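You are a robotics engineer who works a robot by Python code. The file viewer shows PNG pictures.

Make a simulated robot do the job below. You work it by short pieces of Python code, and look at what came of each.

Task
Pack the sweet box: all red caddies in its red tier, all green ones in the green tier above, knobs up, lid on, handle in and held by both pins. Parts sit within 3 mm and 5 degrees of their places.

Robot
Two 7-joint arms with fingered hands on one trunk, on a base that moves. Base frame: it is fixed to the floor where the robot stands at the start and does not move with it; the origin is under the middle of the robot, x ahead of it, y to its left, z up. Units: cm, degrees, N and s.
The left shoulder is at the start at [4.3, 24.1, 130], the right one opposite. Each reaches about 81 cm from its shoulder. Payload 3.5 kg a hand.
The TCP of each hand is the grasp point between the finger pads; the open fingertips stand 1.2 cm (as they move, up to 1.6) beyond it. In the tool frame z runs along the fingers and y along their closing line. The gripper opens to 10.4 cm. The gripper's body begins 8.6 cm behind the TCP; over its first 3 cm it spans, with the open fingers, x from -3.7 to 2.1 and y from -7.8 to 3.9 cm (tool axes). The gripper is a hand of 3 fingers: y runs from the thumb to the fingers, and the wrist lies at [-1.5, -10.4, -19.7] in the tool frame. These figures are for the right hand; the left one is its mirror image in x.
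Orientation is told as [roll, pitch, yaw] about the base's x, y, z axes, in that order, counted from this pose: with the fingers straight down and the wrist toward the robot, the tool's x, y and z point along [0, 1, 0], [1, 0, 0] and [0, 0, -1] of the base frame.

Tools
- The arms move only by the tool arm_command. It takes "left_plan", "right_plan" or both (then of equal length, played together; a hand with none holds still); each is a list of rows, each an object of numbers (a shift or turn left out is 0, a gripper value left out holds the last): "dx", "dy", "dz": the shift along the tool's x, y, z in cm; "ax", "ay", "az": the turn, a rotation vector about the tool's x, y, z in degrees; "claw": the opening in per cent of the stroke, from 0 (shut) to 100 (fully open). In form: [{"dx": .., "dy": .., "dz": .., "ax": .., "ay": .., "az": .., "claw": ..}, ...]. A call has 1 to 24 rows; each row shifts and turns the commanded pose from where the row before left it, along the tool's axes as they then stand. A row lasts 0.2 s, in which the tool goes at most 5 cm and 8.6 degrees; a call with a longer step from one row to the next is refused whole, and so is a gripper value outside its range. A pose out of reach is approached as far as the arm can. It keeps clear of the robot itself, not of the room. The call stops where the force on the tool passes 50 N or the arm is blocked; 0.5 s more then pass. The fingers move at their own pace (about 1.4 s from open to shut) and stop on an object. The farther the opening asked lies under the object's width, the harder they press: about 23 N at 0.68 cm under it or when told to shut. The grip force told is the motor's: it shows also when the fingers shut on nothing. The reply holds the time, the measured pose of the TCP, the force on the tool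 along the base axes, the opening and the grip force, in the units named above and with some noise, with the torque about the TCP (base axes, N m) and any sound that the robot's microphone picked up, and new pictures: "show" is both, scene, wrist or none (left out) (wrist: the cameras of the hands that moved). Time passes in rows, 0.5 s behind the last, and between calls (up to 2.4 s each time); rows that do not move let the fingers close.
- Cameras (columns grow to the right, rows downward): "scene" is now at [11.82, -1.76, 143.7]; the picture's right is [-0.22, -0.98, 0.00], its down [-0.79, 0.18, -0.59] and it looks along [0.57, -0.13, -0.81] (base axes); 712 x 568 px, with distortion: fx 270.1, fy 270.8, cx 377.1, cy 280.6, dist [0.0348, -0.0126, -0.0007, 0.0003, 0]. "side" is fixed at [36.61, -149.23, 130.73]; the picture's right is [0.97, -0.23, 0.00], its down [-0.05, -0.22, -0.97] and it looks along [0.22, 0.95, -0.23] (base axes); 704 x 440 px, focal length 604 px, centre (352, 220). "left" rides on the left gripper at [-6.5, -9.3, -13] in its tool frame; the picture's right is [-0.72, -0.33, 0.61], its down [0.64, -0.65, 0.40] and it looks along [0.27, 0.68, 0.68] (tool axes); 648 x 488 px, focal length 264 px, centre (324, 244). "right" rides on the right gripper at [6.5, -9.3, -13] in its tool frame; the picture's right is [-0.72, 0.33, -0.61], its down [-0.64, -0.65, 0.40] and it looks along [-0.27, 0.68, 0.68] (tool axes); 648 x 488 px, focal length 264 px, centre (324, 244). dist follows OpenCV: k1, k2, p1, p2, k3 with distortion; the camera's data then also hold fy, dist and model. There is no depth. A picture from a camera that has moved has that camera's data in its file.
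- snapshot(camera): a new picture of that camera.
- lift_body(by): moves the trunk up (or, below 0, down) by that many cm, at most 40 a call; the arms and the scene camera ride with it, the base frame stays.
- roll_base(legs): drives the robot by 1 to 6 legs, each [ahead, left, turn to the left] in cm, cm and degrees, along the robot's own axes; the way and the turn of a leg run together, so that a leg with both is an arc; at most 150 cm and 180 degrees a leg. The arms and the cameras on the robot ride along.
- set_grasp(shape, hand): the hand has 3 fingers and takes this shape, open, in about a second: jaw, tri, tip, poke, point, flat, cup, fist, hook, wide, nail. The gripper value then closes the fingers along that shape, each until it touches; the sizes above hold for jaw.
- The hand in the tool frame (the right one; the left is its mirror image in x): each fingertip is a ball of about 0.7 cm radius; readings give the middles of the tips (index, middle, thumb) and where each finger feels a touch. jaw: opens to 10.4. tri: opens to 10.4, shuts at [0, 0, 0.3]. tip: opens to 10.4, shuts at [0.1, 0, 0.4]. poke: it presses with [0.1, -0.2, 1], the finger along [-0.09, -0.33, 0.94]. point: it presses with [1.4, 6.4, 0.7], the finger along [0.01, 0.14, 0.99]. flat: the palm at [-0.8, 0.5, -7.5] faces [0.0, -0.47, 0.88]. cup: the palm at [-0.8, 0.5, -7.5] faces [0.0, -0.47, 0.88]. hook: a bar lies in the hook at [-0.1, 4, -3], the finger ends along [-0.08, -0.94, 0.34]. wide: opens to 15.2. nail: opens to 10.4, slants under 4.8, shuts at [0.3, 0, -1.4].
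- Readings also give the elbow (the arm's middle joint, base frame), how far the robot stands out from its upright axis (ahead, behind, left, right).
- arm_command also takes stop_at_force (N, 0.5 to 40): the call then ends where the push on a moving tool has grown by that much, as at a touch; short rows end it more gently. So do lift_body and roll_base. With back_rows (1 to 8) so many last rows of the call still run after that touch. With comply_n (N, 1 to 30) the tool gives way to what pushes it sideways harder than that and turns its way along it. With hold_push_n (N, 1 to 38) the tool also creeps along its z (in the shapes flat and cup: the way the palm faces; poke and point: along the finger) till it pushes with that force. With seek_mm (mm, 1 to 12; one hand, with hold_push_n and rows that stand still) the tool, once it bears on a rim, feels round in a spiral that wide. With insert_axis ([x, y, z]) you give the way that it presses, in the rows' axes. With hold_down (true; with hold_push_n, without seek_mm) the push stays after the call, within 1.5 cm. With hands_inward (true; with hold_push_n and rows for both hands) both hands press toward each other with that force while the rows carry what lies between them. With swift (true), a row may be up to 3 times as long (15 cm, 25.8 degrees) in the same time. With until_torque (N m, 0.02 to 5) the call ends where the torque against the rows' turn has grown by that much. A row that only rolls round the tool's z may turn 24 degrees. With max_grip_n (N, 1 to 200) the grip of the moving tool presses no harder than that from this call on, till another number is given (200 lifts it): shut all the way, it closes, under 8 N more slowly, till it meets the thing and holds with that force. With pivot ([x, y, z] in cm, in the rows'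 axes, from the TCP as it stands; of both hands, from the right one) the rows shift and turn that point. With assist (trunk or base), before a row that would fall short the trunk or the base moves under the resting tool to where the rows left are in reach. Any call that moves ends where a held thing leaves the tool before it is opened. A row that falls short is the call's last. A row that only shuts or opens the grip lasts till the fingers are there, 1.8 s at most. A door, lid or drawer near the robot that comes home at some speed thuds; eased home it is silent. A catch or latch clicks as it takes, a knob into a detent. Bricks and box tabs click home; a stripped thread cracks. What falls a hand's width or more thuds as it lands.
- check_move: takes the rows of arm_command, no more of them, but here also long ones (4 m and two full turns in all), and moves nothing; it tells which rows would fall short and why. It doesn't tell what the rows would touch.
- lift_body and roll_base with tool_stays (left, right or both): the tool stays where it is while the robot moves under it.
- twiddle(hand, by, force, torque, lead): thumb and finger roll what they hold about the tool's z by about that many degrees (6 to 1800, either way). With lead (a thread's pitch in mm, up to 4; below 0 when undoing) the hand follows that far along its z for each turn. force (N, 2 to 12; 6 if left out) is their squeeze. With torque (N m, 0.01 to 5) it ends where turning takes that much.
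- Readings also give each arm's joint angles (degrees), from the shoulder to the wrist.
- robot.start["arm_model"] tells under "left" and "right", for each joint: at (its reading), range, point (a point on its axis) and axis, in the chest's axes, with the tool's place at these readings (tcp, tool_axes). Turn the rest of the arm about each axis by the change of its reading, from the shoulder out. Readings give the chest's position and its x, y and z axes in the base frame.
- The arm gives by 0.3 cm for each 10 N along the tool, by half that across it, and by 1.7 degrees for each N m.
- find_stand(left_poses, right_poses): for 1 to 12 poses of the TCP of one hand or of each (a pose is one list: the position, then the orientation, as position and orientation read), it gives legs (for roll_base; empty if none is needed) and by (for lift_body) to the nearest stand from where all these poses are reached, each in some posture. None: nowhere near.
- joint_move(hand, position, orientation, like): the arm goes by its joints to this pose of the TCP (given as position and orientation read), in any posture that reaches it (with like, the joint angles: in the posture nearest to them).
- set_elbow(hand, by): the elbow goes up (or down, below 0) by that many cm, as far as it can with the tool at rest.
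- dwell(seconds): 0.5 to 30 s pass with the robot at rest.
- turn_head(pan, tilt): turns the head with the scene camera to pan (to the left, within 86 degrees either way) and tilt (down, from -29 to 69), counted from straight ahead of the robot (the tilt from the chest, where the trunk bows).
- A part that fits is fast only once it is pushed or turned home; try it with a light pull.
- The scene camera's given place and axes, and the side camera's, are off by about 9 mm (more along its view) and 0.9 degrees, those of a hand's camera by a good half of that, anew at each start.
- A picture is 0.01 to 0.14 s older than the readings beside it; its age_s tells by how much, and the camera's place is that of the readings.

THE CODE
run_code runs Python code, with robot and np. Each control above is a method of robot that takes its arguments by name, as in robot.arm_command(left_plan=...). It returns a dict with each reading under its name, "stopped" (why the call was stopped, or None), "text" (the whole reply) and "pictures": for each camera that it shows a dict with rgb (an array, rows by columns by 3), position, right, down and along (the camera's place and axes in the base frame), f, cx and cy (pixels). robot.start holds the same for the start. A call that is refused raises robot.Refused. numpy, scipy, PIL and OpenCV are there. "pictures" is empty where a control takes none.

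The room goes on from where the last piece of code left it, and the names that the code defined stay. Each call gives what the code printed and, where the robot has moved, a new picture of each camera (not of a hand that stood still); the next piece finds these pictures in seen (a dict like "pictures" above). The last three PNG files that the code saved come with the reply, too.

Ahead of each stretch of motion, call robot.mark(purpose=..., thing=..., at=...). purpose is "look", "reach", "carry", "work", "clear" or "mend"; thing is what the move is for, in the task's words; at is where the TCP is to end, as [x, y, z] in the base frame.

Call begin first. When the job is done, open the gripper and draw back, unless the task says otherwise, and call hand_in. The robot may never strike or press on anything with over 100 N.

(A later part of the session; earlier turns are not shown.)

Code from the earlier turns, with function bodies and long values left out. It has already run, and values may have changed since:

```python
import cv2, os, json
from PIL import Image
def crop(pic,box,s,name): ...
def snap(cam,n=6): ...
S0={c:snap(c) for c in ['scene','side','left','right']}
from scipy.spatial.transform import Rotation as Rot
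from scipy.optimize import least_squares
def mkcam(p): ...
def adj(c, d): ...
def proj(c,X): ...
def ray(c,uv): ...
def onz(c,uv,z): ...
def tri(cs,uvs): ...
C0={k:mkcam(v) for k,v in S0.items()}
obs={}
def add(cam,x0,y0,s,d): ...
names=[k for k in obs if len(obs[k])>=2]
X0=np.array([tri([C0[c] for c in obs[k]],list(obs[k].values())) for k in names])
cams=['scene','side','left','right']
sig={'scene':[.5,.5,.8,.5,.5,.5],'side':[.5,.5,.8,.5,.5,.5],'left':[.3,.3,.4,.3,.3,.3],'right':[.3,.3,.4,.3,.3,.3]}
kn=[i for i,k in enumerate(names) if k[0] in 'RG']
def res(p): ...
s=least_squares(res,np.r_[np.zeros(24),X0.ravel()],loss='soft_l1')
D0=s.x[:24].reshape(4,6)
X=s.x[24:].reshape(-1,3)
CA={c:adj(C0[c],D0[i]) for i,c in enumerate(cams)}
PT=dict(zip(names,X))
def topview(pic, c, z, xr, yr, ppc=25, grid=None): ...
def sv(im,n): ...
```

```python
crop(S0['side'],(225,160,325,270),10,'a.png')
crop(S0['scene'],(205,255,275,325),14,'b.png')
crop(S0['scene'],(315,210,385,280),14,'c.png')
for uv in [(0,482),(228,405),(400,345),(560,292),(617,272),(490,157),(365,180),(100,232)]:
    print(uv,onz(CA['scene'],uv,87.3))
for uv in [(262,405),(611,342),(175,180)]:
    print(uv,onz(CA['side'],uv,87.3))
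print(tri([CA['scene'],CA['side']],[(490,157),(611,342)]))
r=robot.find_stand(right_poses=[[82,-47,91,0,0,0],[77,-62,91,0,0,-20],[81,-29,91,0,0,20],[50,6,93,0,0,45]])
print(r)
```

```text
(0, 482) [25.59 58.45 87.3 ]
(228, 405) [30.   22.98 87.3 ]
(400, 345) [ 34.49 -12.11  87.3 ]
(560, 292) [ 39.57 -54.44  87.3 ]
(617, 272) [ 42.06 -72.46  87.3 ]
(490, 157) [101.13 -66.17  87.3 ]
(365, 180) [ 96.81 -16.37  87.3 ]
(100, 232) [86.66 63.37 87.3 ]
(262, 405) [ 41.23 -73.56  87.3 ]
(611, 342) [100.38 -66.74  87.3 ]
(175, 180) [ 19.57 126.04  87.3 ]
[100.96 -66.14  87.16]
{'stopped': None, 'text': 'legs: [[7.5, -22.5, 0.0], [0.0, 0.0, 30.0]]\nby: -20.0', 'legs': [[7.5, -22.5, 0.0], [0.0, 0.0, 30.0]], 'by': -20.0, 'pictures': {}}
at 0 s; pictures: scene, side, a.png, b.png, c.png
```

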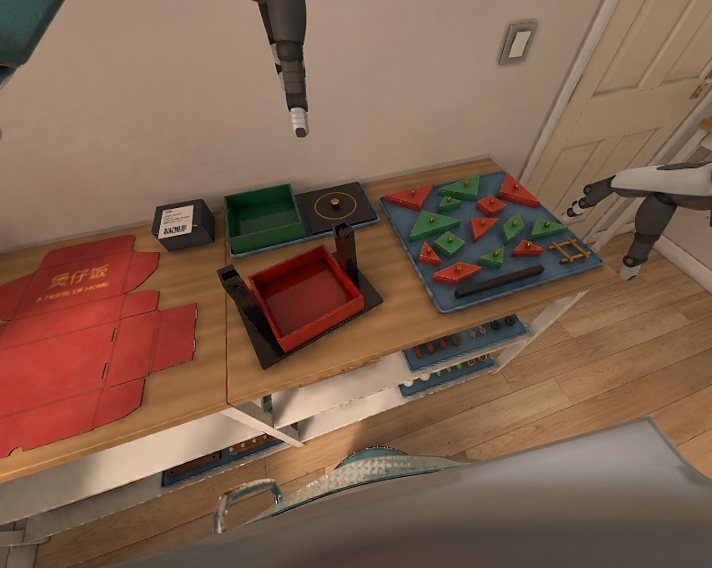

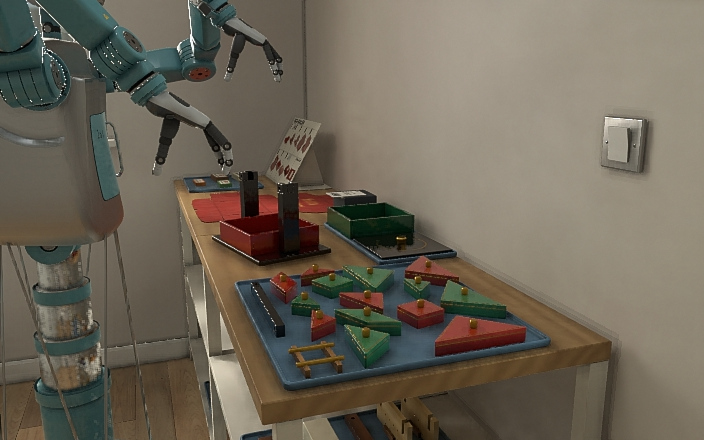

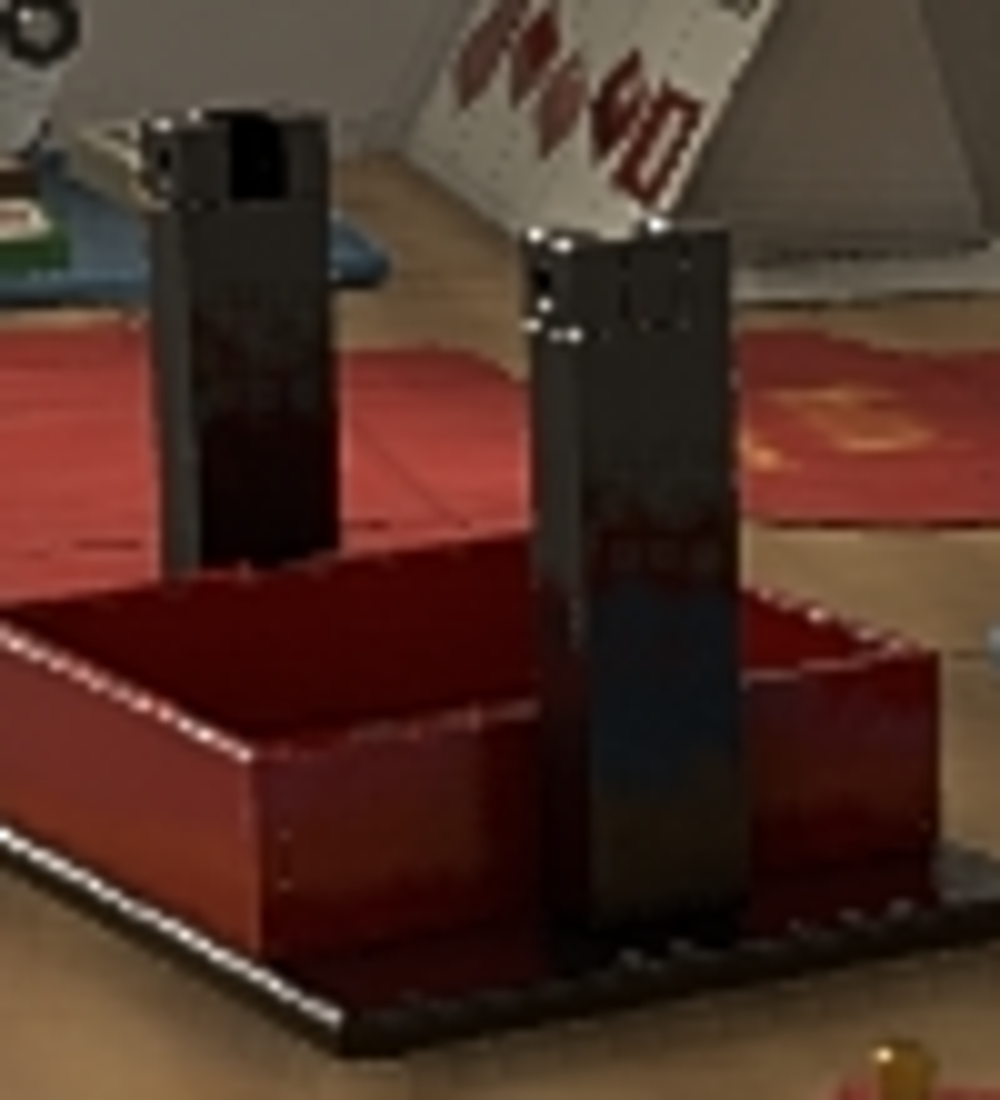

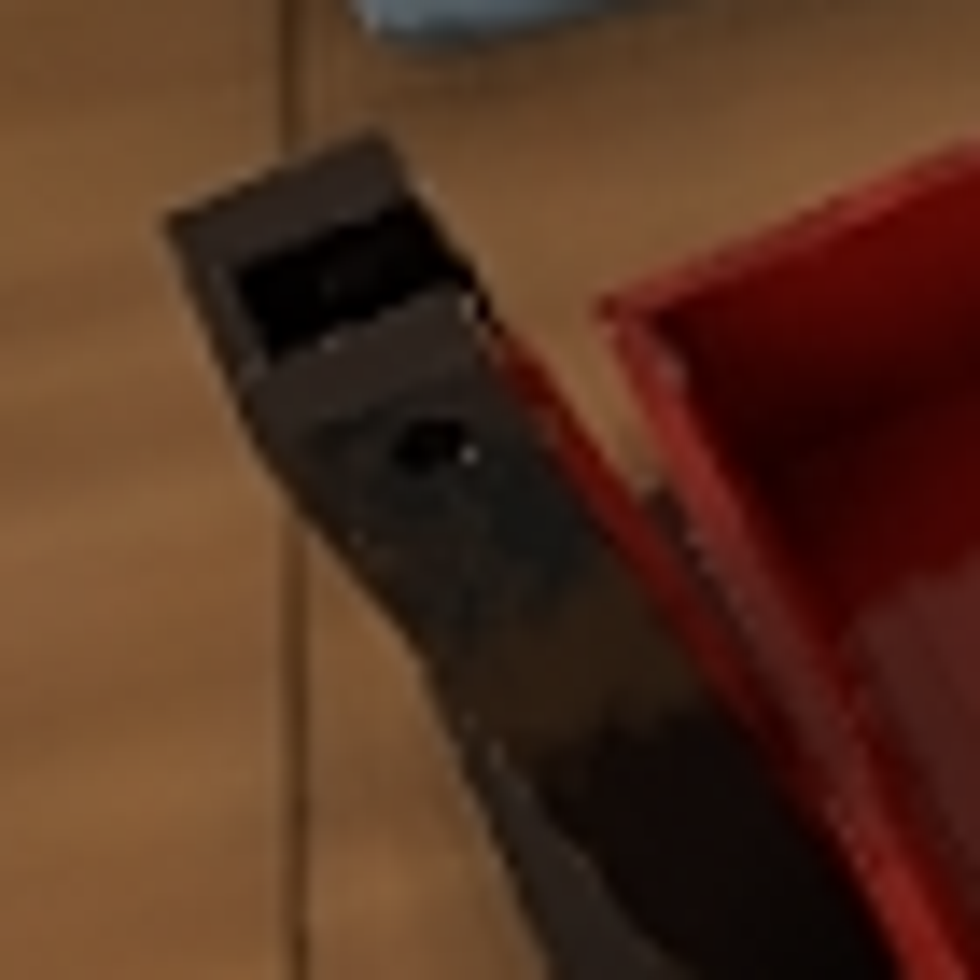

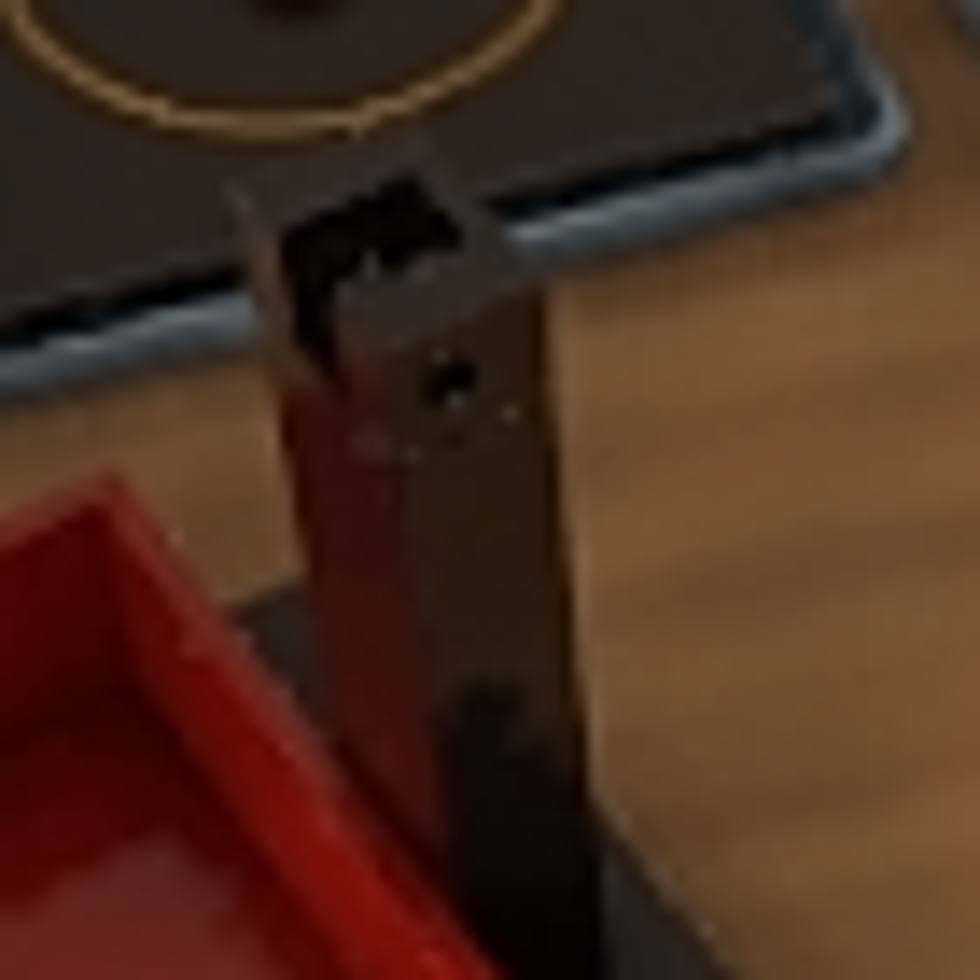

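```python
from scipy.ndimage import map_coordinates, gaussian_filter
def R2(a): a=np.radians(a); return np.array([[np.cos(a),-np.sin(a)],[np.sin(a),np.cos(a)]])
def Rz(a): return Rot.from_euler('z',a,degrees=True).as_matrix()
def P(cam,x0,y0,s,U,V): return (cam,np.array([x0+U/s,y0+V/s]))
def T2(*o): return tri([CA[c] for c,_ in o],[u for _,u in o])
sl=lambda U,V:P('scene',205,255,14,U,V); sr=lambda U,V:P('scene',315,210,14,U,V); sd=lambda U,V:P('side',225,160,10,U,V); lf=lambda U,V:P('left',280,160,4,U,V)
bc=(PT['rNL']+PT['rFR'])/2; print(bc)
d=PT['rNL']-PT['rNR']; byaw=np.degrees(np.arctan2(d[1],d[0]))-90; print(byaw)
tob=lambda X:np.r_[R2(-byaw)@(X[:2]-bc[:2]),X[2]]
print('L far-inner',tob(T2(sl(382,125),sd(332,116))))
print('L near-outer',tob(T2(sl(280,440),sd(138,122),lf(285,1134))))
print('L hole',tob(T2(sl(435,447),sd(163,160),lf(326,1095))))
print('R far-outer',tob(T2(sr(420,140),sd(732,228))))
print('R near-outer',tob(T2(sr(548,280),sd(575,243),lf(700,512))))
print('R hole',tob(T2(sr(452,378),sd(541,280),lf(688,555))))
for k in ['rNL','rNR','rFR','bNL','bNR','bFR']: print(k,tob(PT[k]))
def inset(poly,d):
    poly=np.asarray(poly,float); n=len(poly); out=[]
    for i in range(n):
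        a,b,c=poly[i-1],poly[i],poly[(i+1)%n]
        e1=(b-a)/np.linalg.norm(b-a); e2=(c-b)/np.linalg.norm(c-b)
        n1=np.array([-e1[1],e1[0]]); n2=np.array([-e2[1],e2[0]])
        out.append(b+np.linalg.solve(np.array([n1,n2]),[d,d]))
    return np.array(out)
def shape(name,L):
    k=name[1]
    if k in 'LMS':
        h={'L':L/2,'M':L/2/np.sqrt(2),'S':L/4}[k]
        return np.array([[2*h/3,0],[-h/3,h],[-h/3,-h]])
    if k=='Q': h=L/4; return np.array([[h,0],[0,h],[-h,0],[0,-h]])
    q=L/8
    p=np.array([[-3*q,-q],[q,-q],[3*q,q],[-q,q]])   # long sides along x
    return p if name[0]=='G' else (p*[1,-1])[::-1]
tv=lambda c,r:np.array([90-r/22,-18-c/22])
raw=dict(GL2=[(251,368),(97,585),(464,518)],RL1=[(252,317),(52,150),(414,105)],GL1=[(668,300),(440,170),(798,68)],RL2=[(843,303),(1008,93),(1048,462)],
GS1=[(450,260),(370,355),(544,338)],RQ=[(647,358),(770,320),(812,440),(684,488)],RM=[(535,507),(478,690),(708,550)],GQ=[(226,660),(345,592),(410,703),(293,772)],
RS1=[(108,748),(176,642),(220,808)],GP=[(857,525),(700,620),(668,742),(826,648)],GM=[(953,595),(825,733),(1080,718)],GS2=[(548,895),(440,838),(612,790)],
RS2=[(760,757),(650,830),(826,858)],RP=[(140,890),(318,842),(425,905),(250,953)])
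PC={}
for k,v in raw.items():
    w=np.array([tv(*p) for p in v]); best=None
    for a in np.arange(-180,180,.5):
        m=inset(shape(k,17.6),.19)@R2(a).T+w.mean(0); e=np.linalg.norm(m[:,None]-w[None],axis=-1).min(1).mean()
        if best is None or e<best[0]: best=(e,a)
    PC[k]=np.r_[w.mean(0),best[1]]; print(k,PC[k],round(best[0],2),'knob off',R2(-best[1])@(PT[k][:2]-w.mean(0)))
```

```text
[49.87  6.4  93.93]
20.159665930063767
L far-inner [  1.98   9.98 105.99]
L near-outer [ -2.42  12.43 106.01]
L hole [ -2.44  10.99 105.04]
R far-outer [  2.03 -12.73 105.9 ]
R near-outer [ -1.98 -12.6  106.08]
R hole [ -2.05 -11.08 105.  ]
rNL [-9.65  9.44 93.93]
rNR [-9.65 -9.74 93.95]
rFR [ 9.65 -9.44 93.93]
bNL [-10.41  14.32  88.67]
bNR [ -9.67 -14.87  88.67]
bFR [ 10.72 -14.35  88.67]
GL2 [ 67.71 -30.3   10.  ] 0.14 knob off [ 0.1  -0.13]
RL1 [  81.33  -28.88 -173.5 ] 0.17 knob off [-0.1   0.05]
GL1 [  81.85  -46.88 -164.5 ] 0.14 knob off [-0.2   0.27]
RL2 [ 77.   -61.92  96.5 ] 0.13 knob off [-0.26 -0.25]
GS1 [ 75.56 -38.67   5.  ] 0.05 knob off [ 0.04 -0.13]
RQ [ 71.75 -51.1  -27.  ] 0.15 knob off [ 0.1  -0.12]
RM [ 63.53 -44.08  30.  ] 0.32 knob off [-0.08 -0.21]
GQ [  59.01  -32.48 -105.  ] 0.18 knob off [0.12 0.18]
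RS1 [ 56.7  -25.64 104.5 ] 0.14 knob off [-0.19 -0.04]
GP [ 61.19 -52.67 121.  ] 0.05 knob off [-0.19 -0.09]
GM [ 59.  -61.3   2.5] 0.16 knob off [-0.02 -0.1 ]
GS2 [  51.77  -42.24 -164.5 ] 0.12 knob off [-0.1   0.19]
RS2 [ 52.95 -51.88 -10.  ] 0.16 knob off [ 0.06 -0.27]
RP [ 49.2  -30.87 105.  ] 0.04 knob off [-0.11  0.02]
at 0 s; pictures: none, as the robot has not moved
```

```python
import time; print(os.cpu_count())
AM=robot.start['arm_model']
def fk(hand,q):
    m=AM[hand]; R=np.eye(3); t=np.zeros(3); pts=[];axs=[]
    for i in range(7):
        p=np.array(m['point'][i]); a=np.array(m['axis'][i]); a=a/np.linalg.norm(a)
        pts.append(R@p+t); axs.append(R@a)
        Ri=Rot.from_rotvec(a*np.radians(q[i]-m['at'][i])).as_matrix()
        t=t+R@(p-Ri@p); R=R@Ri
    return R@np.array(m['tcp'])+t, R@np.array(m['tool_axes']).T, np.array(pts), np.array(axs)
for h in ['right','left']:
    p,R,pts,axs=fk(h,np.zeros(7)); print(h,p,'\n',R,'\n',pts,'\n',axs)
crop(S0['side'],(90,0,300,190),6,'a.png')
crop(S0['scene'],(540,140,712,300),6,'b.png')
crop(S0['scene'],(220,0,340,150),6,'c.png')
```

```text
2
right [ -1.52 -22.54 -80.03] 
 [[-0.   0.8 -0.6]
 [ 1.   0.  -0. ]
 [ 0.  -0.6 -0.8]] 
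 [[  2.   -17.35   0.  ]
 [  2.   -24.05   0.  ]
 [  2.   -24.05  -9.05]
 [  4.88 -24.05 -30.16]
 [  2.   -24.04 -39.06]
 [  2.01 -24.05 -57.99]
 [  2.01 -24.05 -63.49]] 
 [[ 0. -1.  0.]
 [-1.  0.  0.]
 [ 0.  0. -1.]
 [ 0. -1. -0.]
 [ 0.  0. -1.]
 [ 0. -1. -0.]
 [-0.  0. -1.]]
left [ -1.55  22.54 -80.05] 
 [[-0.   0.8 -0.6]
 [ 1.  -0.  -0. ]
 [-0.  -0.6 -0.8]] 
 [[  2.    17.35   0.  ]
 [  2.    24.05   0.  ]
 [  2.    24.05  -9.05]
 [  4.87  24.05 -30.16]
 [  2.    24.06 -39.07]
 [  1.99  24.05 -58.01]
 [  1.98  24.05 -63.51]] 
 [[ 0. -1.  0.]
 [ 1.  0. -0.]
 [ 0. -0.  1.]
 [-0. -1.  0.]
 [ 0.  0.  1.]
 [-0. -1.  0.]
 [ 0.  0.  1.]]
at 0 s; pictures: a.png, b.png, c.png
```

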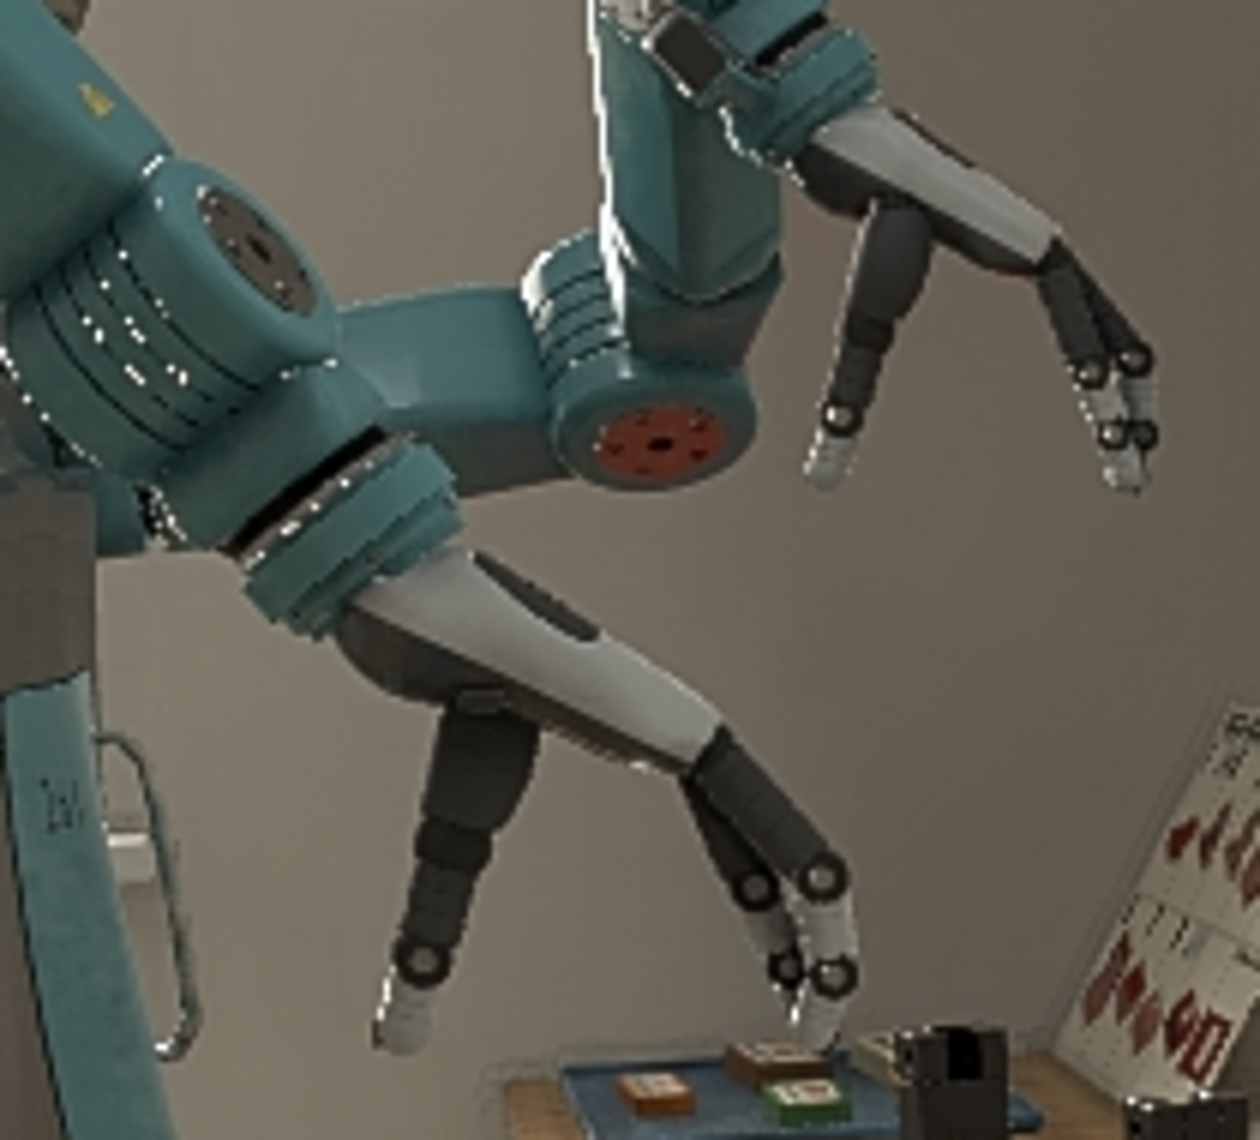

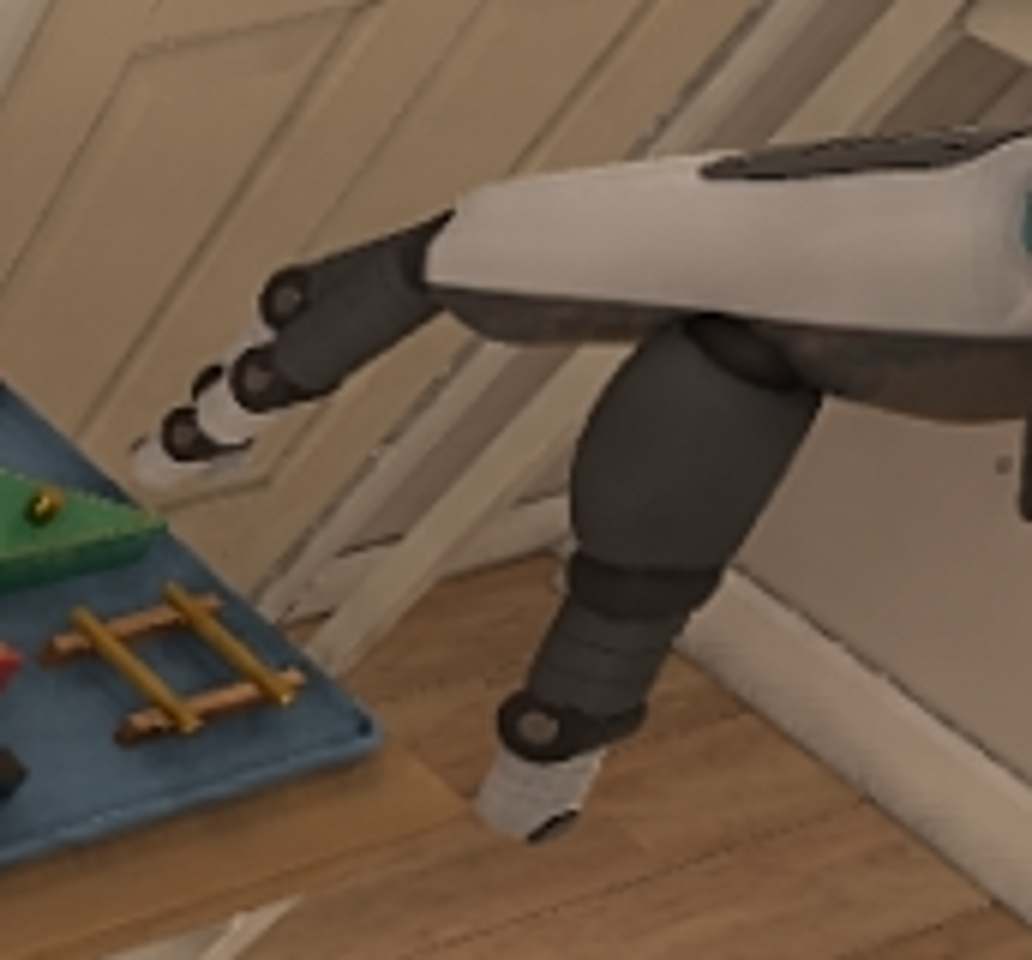

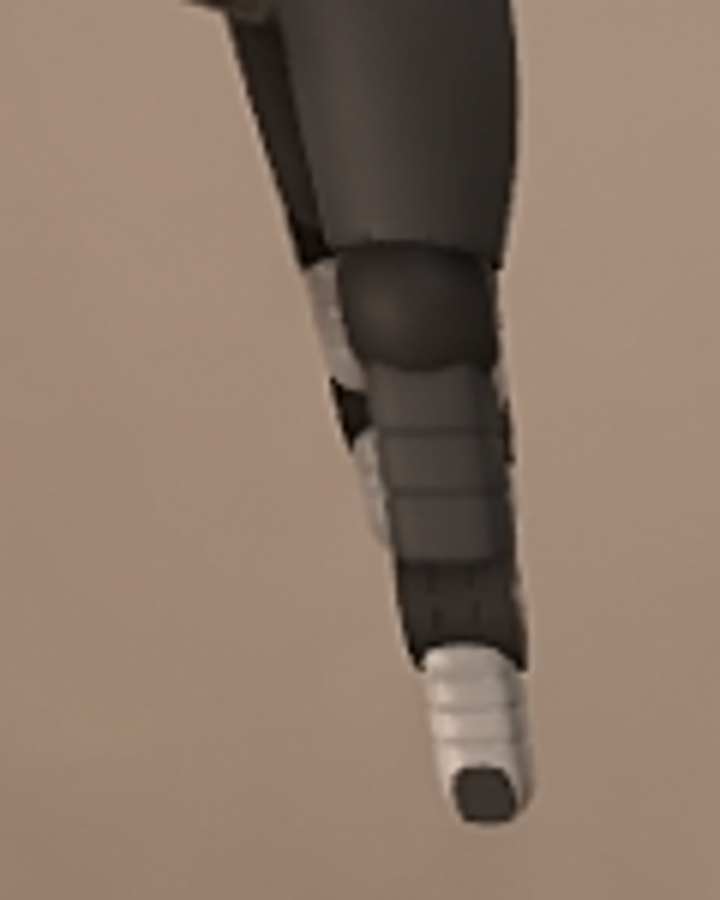

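```python
RB=np.array([[0,1,0],[1,0,0],[0,0,-1]],float).T
def ori2R(o): return Rot.from_euler('xyz',o,degrees=True).as_matrix()@RB
def R2ori(R): return Rot.from_matrix(R@RB.T).as_euler('xyz',degrees=True)
def pose(r,h='right'): return np.array(r[h+'_position'],float),ori2R(r[h+'_orientation'])
def planeview(pic,c,o,e1,e2,r1,r2,ppc=30,grid=2):
    a=np.arange(r1[0],r1[1],1/ppc)+.5/ppc; b=np.arange(r2[0],r2[1],1/ppc)+.5/ppc
    Xg=o+a[None,:,None]*e1+b[:,None,None]*e2
    uv=(proj(c,Xg)-.5).astype(np.float32); im=cv2.remap(pic['rgb'],uv[...,0],uv[...,1],cv2.INTER_CUBIC)
    im=(255*(im/255.)**.7).astype(np.uint8)
    if grid:
        ov=im.copy()
        for x in np.arange(np.ceil(r1[0]/grid)*grid,r1[1],grid):
            r=int((x-r1[0])*ppc); cv2.line(ov,(r,0),(r,9999),(255,255,0),1); cv2.putText(im,'%g'%x,(r+2,12),0,.4,(255,255,255))
        for x in np.arange(np.ceil(r2[0]/grid)*grid,r2[1],grid):
            r=int((x-r2[0])*ppc); cv2.line(ov,(0,r),(9999,r),(255,255,0),1); cv2.putText(im,'%g'%x,(2,r-2),0,.4,(255,255,255))
        im=(im*.75+ov*.25).astype(np.uint8)
    return im
p,R=pose(robot.start)
sv(planeview(S0['side'],CA['side'],p-R[:,0]*1.0,R[:,1],R[:,2],(-18,10),(-27,3),36),'a.png')
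p,R=pose(robot.start,'left')
sv(planeview(S0['scene'],CA['scene'],p-R[:,1]*5.8,-R[:,0],R[:,2],(-6,6),(-9,3),60,1),'b.png')
```

```text
at 0 s; pictures: a.png, b.png
```

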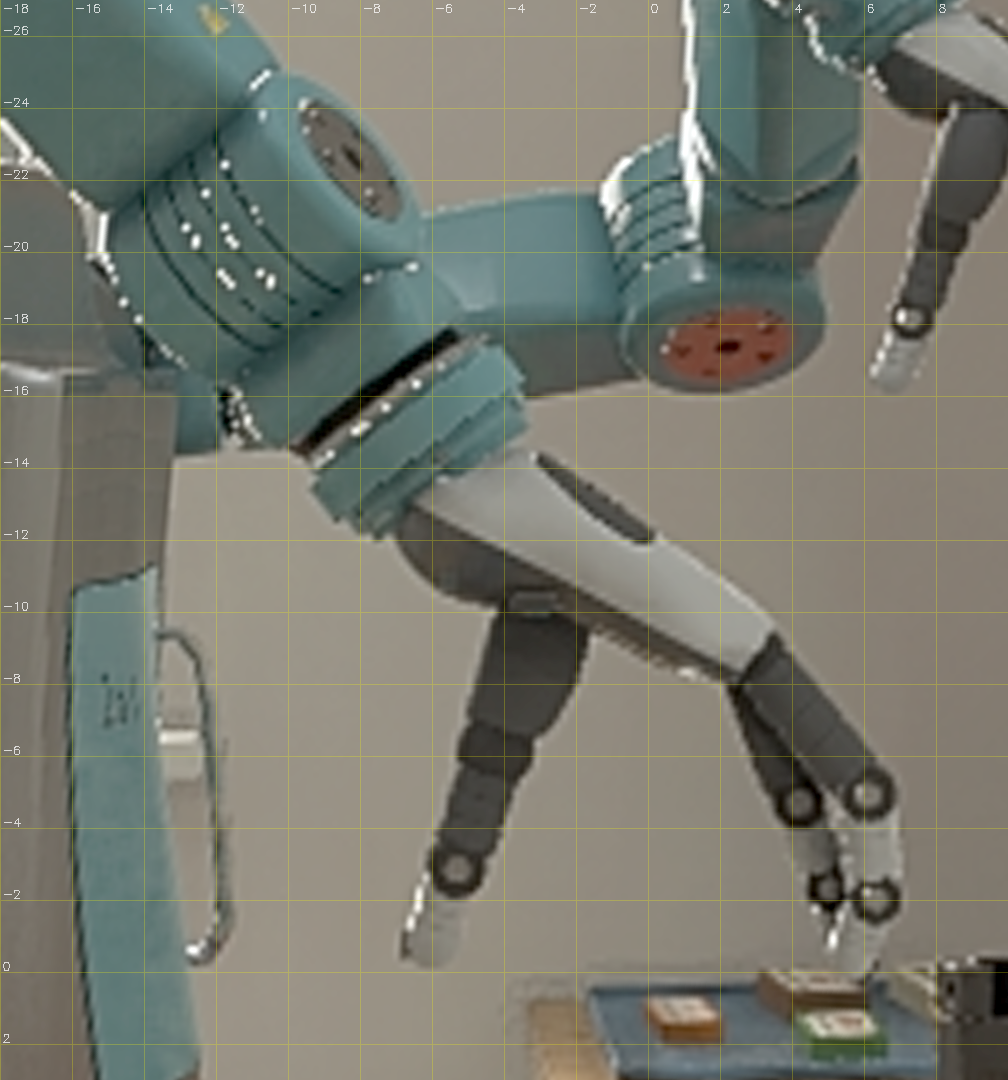

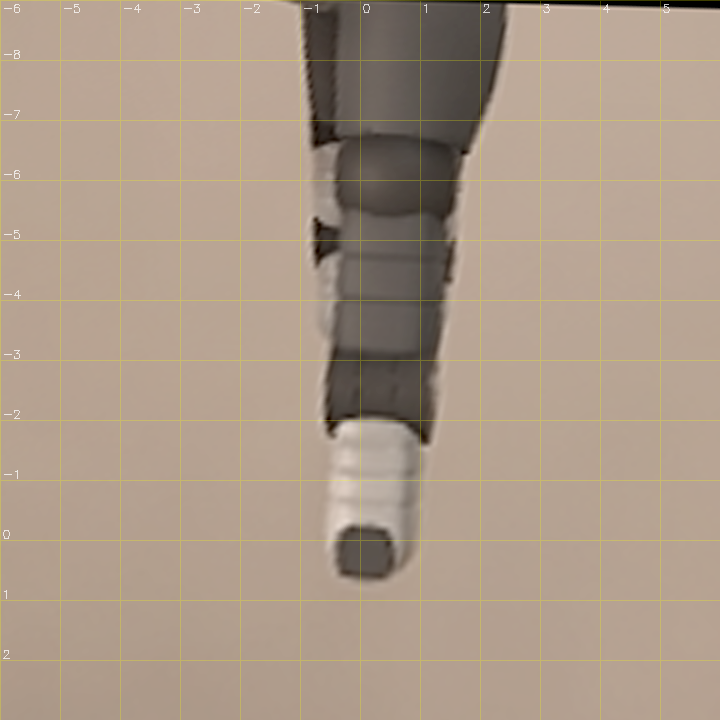

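```python
def tips(r,h):
    p,R=pose(r,h); return p+np.array(r[h+'_fingertips'])@R.T
def draw(pic,c,pts,box,s,name=None,rad=0,lines=(),gam=1.0):
    im=np.array(Image.fromarray(pic['rgb']).crop(box).resize((int((box[2]-box[0])*s),int((box[3]-box[1])*s)),Image.BICUBIC))
    if gam!=1: im=(255*(im/255.)**gam).astype(np.uint8)
    f=lambda X:tuple(int(v) for v in np.round(((proj(c,X)-box[:2])*s-.5)*16))
    for X in pts:
        dd=(X-c['t'])@c['R'][:,2]
        if dd>1: cv2.circle(im,f(X),int(max(2,rad*c['fx']/dd*s)*16),(0,255,255),1,cv2.LINE_AA,4)
    for a,b in lines:
        if min((a-c['t'])@c['R'][:,2],(b-c['t'])@c['R'][:,2])>1:
            q=[f(a+(b-a)*t) for t in np.linspace(0,1,5)]
            for u,v in zip(q,q[1:]): cv2.line(im,u,v,(0,255,255),1,cv2.LINE_AA,4)
    if name: sv(im,name)
    return im
def tile(ims,name,ncol=2):
    H=max(i.shape[0] for i in ims);W=max(i.shape[1] for i in ims); n=-(-len(ims)//ncol)
    o=np.zeros((H*n,W*ncol,3),np.uint8)
    for k,i in enumerate(ims): o[k//ncol*H:k//ncol*H+i.shape[0],k%ncol*W:k%ncol*W+i.shape[1]]=i
    sv(o,name)
tp=np.r_[tips(robot.start,'right'),tips(robot.start,'left')]
tile([draw(S0['side'],CA['side'],tp,(140,130,250,190),6,rad=.7,gam=.7),draw(S0['side'],CA['side'],tp,(200,40,310,100),6,rad=.7,gam=.7),
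draw(S0['scene'],CA['scene'],tp,(550,190,660,290),6,rad=.7,gam=.7),draw(S0['scene'],CA['scene'],tp,(250,60,360,150),6,rad=.7,gam=.7)],'a.png')
tile([draw(S0['right'],CA['right'],tp,(230,200,400,440),4,rad=.7,gam=.7),draw(S0['left'],CA['left'],tp,(240,200,410,440),4,rad=.7,gam=.7)],'b.png')
```

```text
at 0 s; pictures: a.png, b.png
```

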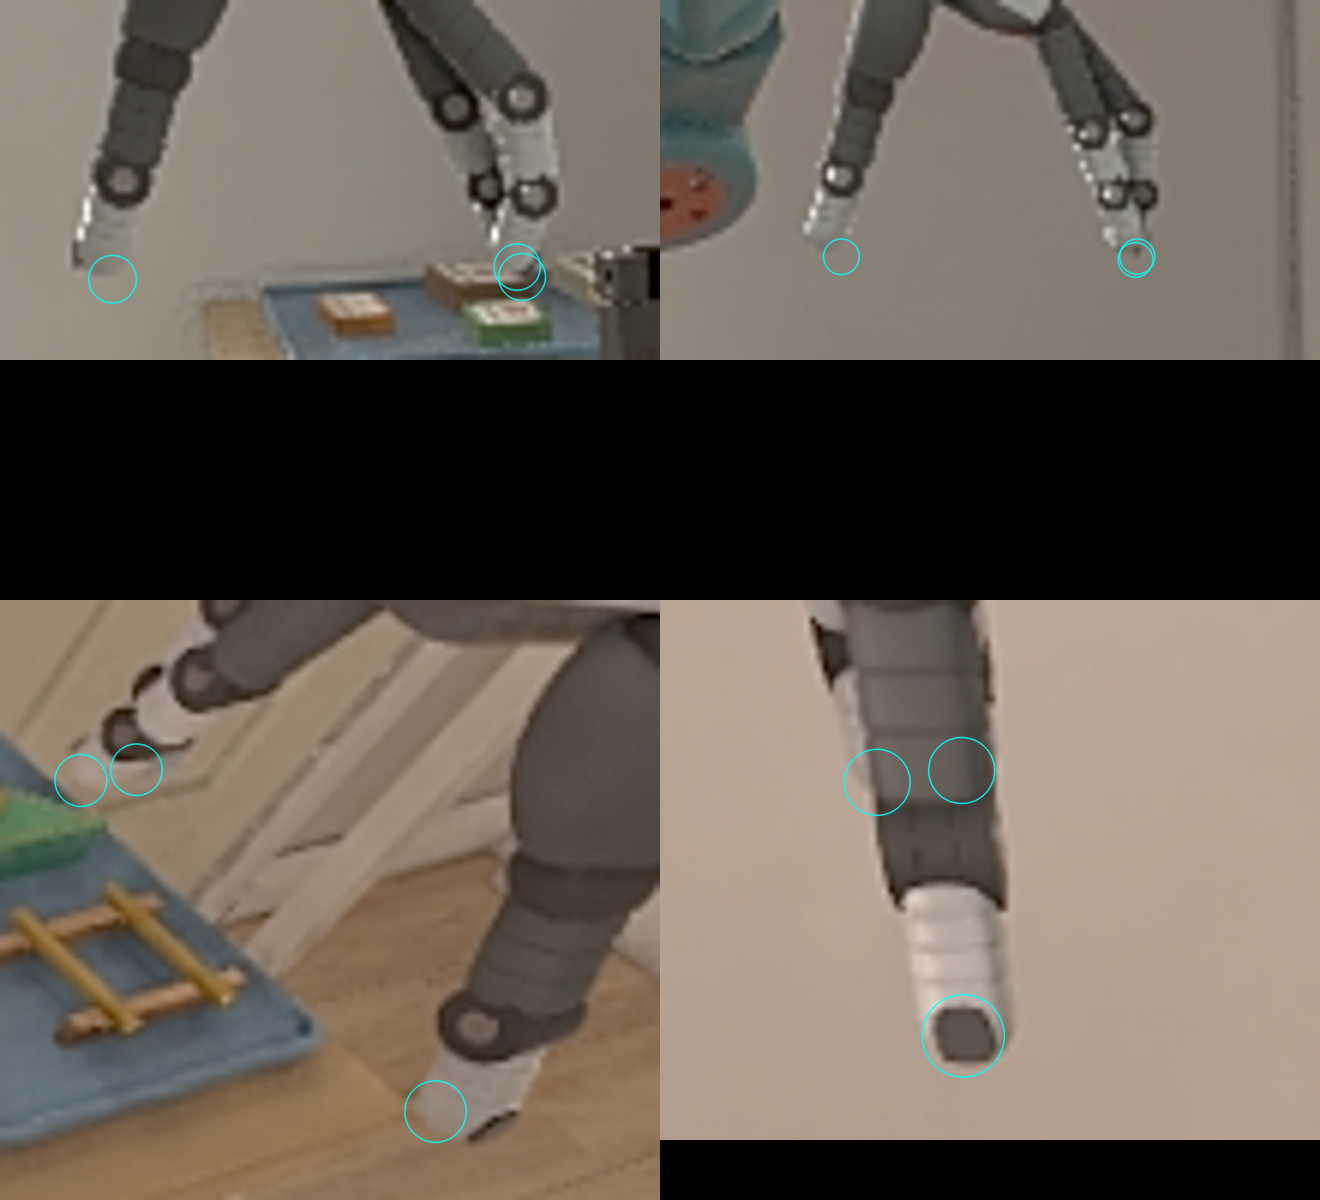

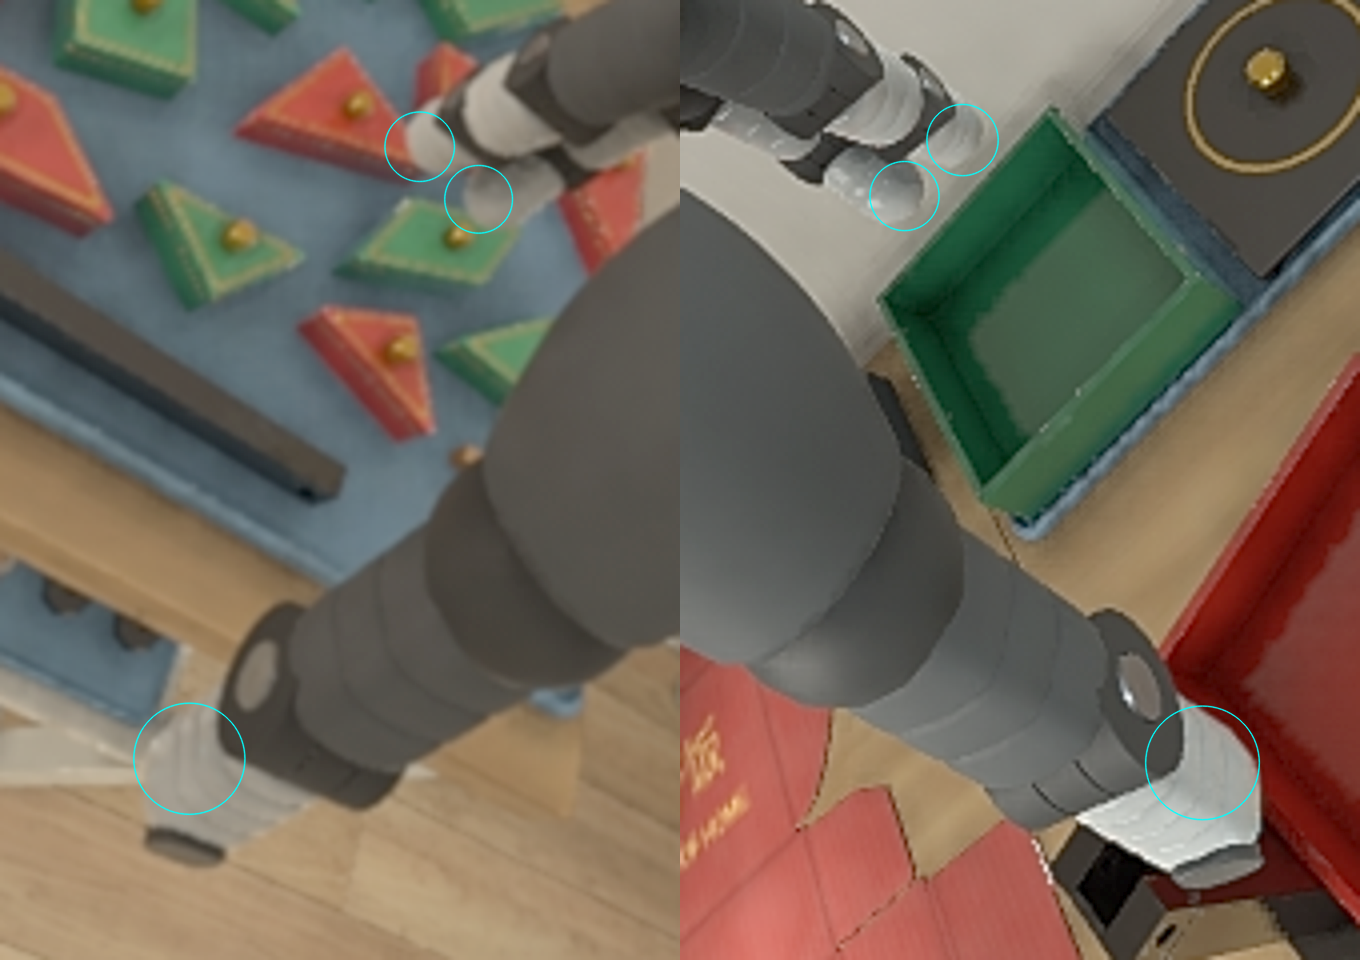

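```python
def Rx_(a): c,s=np.cos(a),np.sin(a); o=np.zeros(np.shape(a)+(3,3)); o[...,0,0]=1;o[...,1,1]=c;o[...,2,2]=c;o[...,1,2]=-s;o[...,2,1]=s; return o
def Ry_(a): c,s=np.cos(a),np.sin(a); o=np.zeros(np.shape(a)+(3,3)); o[...,1,1]=1;o[...,0,0]=c;o[...,2,2]=c;o[...,0,2]=s;o[...,2,0]=-s; return o
def Rz_(a): c,s=np.cos(a),np.sin(a); o=np.zeros(np.shape(a)+(3,3)); o[...,2,2]=1;o[...,0,0]=c;o[...,1,1]=c;o[...,0,1]=-s;o[...,1,0]=s; return o
_p,RT0,_pts,_=fk('right',np.zeros(7)); u,s_,vt=np.linalg.svd(RT0); RT0=u@vt
WT=RT0.T@(_pts[5]-_p); print(WT)
E0=np.array([2.88,0,-30.16]);F0=np.array([-2.88,0,-27.83]);SH=np.array([2,-24.05,0])
LIM=np.array(AM['right']['range'])
_q4=np.radians(np.linspace(12,160,600)); _d=np.linalg.norm(E0+Ry_(-_q4)@F0,axis=1)
MIR=np.diag([1.,-1,1]); MX=np.diag([-1.,1,1])
PSI=np.radians(np.arange(-180,180,4.))
def chest(st):
    x,y,h,dz=st; Rc=Rz(h)@Ry_(np.radians(3.66)); return np.array([x,y,130.24+dz])+Rz(h)@[2.26,-.1,0],Rc
def ik(p,R,ch,hand='right',psi=PSI):
    pc,Rc=ch; p=Rc.T@(p-pc); R=Rc.T@R
    if hand=='left': p=MIR@p; R=MIR@R@MX
    w=p+R@WT-SH; d=np.linalg.norm(w)
    if d>_d[0] or d<_d[-1]: return None
    q4=np.interp(-d,-_d,_q4); wl=E0+Ry_(-q4)@F0
    a=wl/d; b=np.array([0,1.,0]); A=np.array([a,b,np.cross(a,b)]).T
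    n=w/d; b0=np.cross([0,0,1.],n); b0/=np.linalg.norm(b0); c0=np.cross(n,b0)
    B=np.cos(psi)[:,None]*b0+np.sin(psi)[:,None]*c0
    Rs=np.stack([np.broadcast_to(n,B.shape),B,np.cross(n,B)],-1)@A.T
    el=Rs@E0+SH
    if hand=='left': el=el@MIR
    el=el@Rc.T+pc
    Rw=np.swapaxes(Rs@Ry_(-q4),1,2)@R@RT0.T
    b_=np.arcsin(np.clip(-Rs[:,1,2],-1,1)); a_=np.arctan2(Rs[:,0,2],Rs[:,2,2]); c_=np.arctan2(Rs[:,1,0],Rs[:,1,1])
    sh=[np.stack([-a_,-b_,-c_],1),np.stack([-a_+np.pi,np.pi+b_,-c_+np.pi],1)]
    be=np.arccos(np.clip(Rw[:,2,2],-1,1)); al=np.arctan2(Rw[:,1,2],Rw[:,0,2]); ga=np.arctan2(Rw[:,2,1],-Rw[:,2,0])
    wr=[np.stack([-al,-be,-ga],1),np.stack([-al+np.pi,be,-ga+np.pi],1)]
    Q=np.array([np.c_[s1,np.full(len(psi),q4),w1] for s1 in sh for w1 in wr]); Q=(np.degrees(Q)+180)%360-180
    mg=np.minimum(Q-LIM[:,0],LIM[:,1]-Q); mg[...,3]=np.minimum(LIM[3,1]-Q[...,3],(Q[...,3]-20))
    return Q,mg.min(-1),el
for h in ['right','left']:
    Q,mg,el=ik(*pose(robot.start,h),chest((0.04,0,0,0)),h)
    e=np.abs(Q-robot.start[h+'_joint angles']).max(-1); i=np.unravel_index(e.argmin(),e.shape); print(i,Q[i],el[i[1]],np.degrees(PSI[i[1]]))
def best(p,R,ch,hand='right',zmin=106):
    o=ik(np.array(p,float),R,ch,hand)
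    if o is None: return -99
    Q,mg,el=o; mg=np.minimum(mg,(el[:,2]-zmin)*3)
    return mg.max()
YW=np.arange(-180,180,10)
def yawstr(p,ch,hand='right',zmin=106):
    return ''.join('#' if m>15 else '+' if m>5 else '.' for m in [best(p,Rz(y)@RB,ch,hand,zmin) for y in YW])
def stand(y,h,dz,cl=27.5): return (33-.125*y-cl/np.cos(np.radians(7.1)),y,h,dz)
for st in [stand(-22,30,-10),stand(-15,45,-10),stand(-22,45,-5)]:
    ch=chest(st); print(np.round(st,1)); print('     ','-180     -90      0        90')
    for k in PC: print(k.ljust(5),yawstr([*PC[k][:2],91.5],ch))
    for k,p in dict(boxr=[50,6,92.5],boxg=[50,6,98],high=[50,6,111],tier=[70.5,15,92],lid=[83,-4.4,90],pin=[48,-60,90]).items(): print(k.ljust(5),yawstr(p,ch))
```

```text
[ -1.51 -10.44 -19.73]
(np.int64(2), np.int64(9)) [ 11.99 145.42 -34.38 141.45  60.6   -9.21  72.99] [  3.18 -42.61 154.11] -144.0
(np.int64(0), np.int64(27)) [  99.58    5.74  -58.14   92.4    56.58 -115.4    69.94] [ 34.23  24.53 134.75] -72.0
[  8. -22.  30. -10.]
      -180     -90      0        90
GL2   +++#+++#############################
RL1   ...........+##############..........
GL1   .........+##############+...........
RL2   .......+###############+............
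GS1   ......+######################.......
RQ    ...+#########################+......
RM    ######++++##########################
GQ    ###############++++++++#############
RS1   ################++++++++############
GP    ###############++###################
GM    ####################################
GS2   #########+++...........+++##########
RS2   #########+++........++##############
RP    ###########+++............+++#######
boxr  ...............++#################..
boxg  ...............++#################+.
high  ...............++#################..
tier  ....................................
lid   ....................................
pin   #######+++........++################
[  7.2 -15.   45.  -10. ]
      -180     -90      0        90
GL2   ####################################
RL1   ........###################+........
GL1   ........################............
RL2   .......+#############...............
GS1   ...+#########################+......
RQ    ..+#########################........
RM    ###############+####################
GQ    ###########++........++#############
RS1   ###########++..........+++##########
GP    ####################################
GM    ####################################
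GS2   ######+++............++#############
RS2   ########++++...++++#################
RP    #####+++..................+++#######
boxr  ####################################
boxg  ######++++##########################
high  ##+++....++++#######################
tier  ................+###########........
lid   ..............############..........
pin   #########++++++#####################
[  8. -22.  45.  -5.]
      -180     -90      0        90
GL2   ####################################
RL1   .........###################........
GL1   .......+#################+..........
RL2   ......#################+............
GS1   ...+###########################+....
RQ    +##############################+....
RM    ##############+++++#################
GQ    ##########++#+++.....+++############
RS1   ##############+++......+++##########
GP    ##############++####################
GM    ####################################
GS2   #######+++............+++###########
RS2   ########+++.......+++###############
RP    ########+++................+++######
boxr  ##.......+++########################
boxg  ###+....++++########################
high  ##+........+++######################
tier  .....................+++............
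lid   .................#######+...........
pin   #######+++++.+++++##################
at 0 s; pictures: none, as the robot has not moved
```

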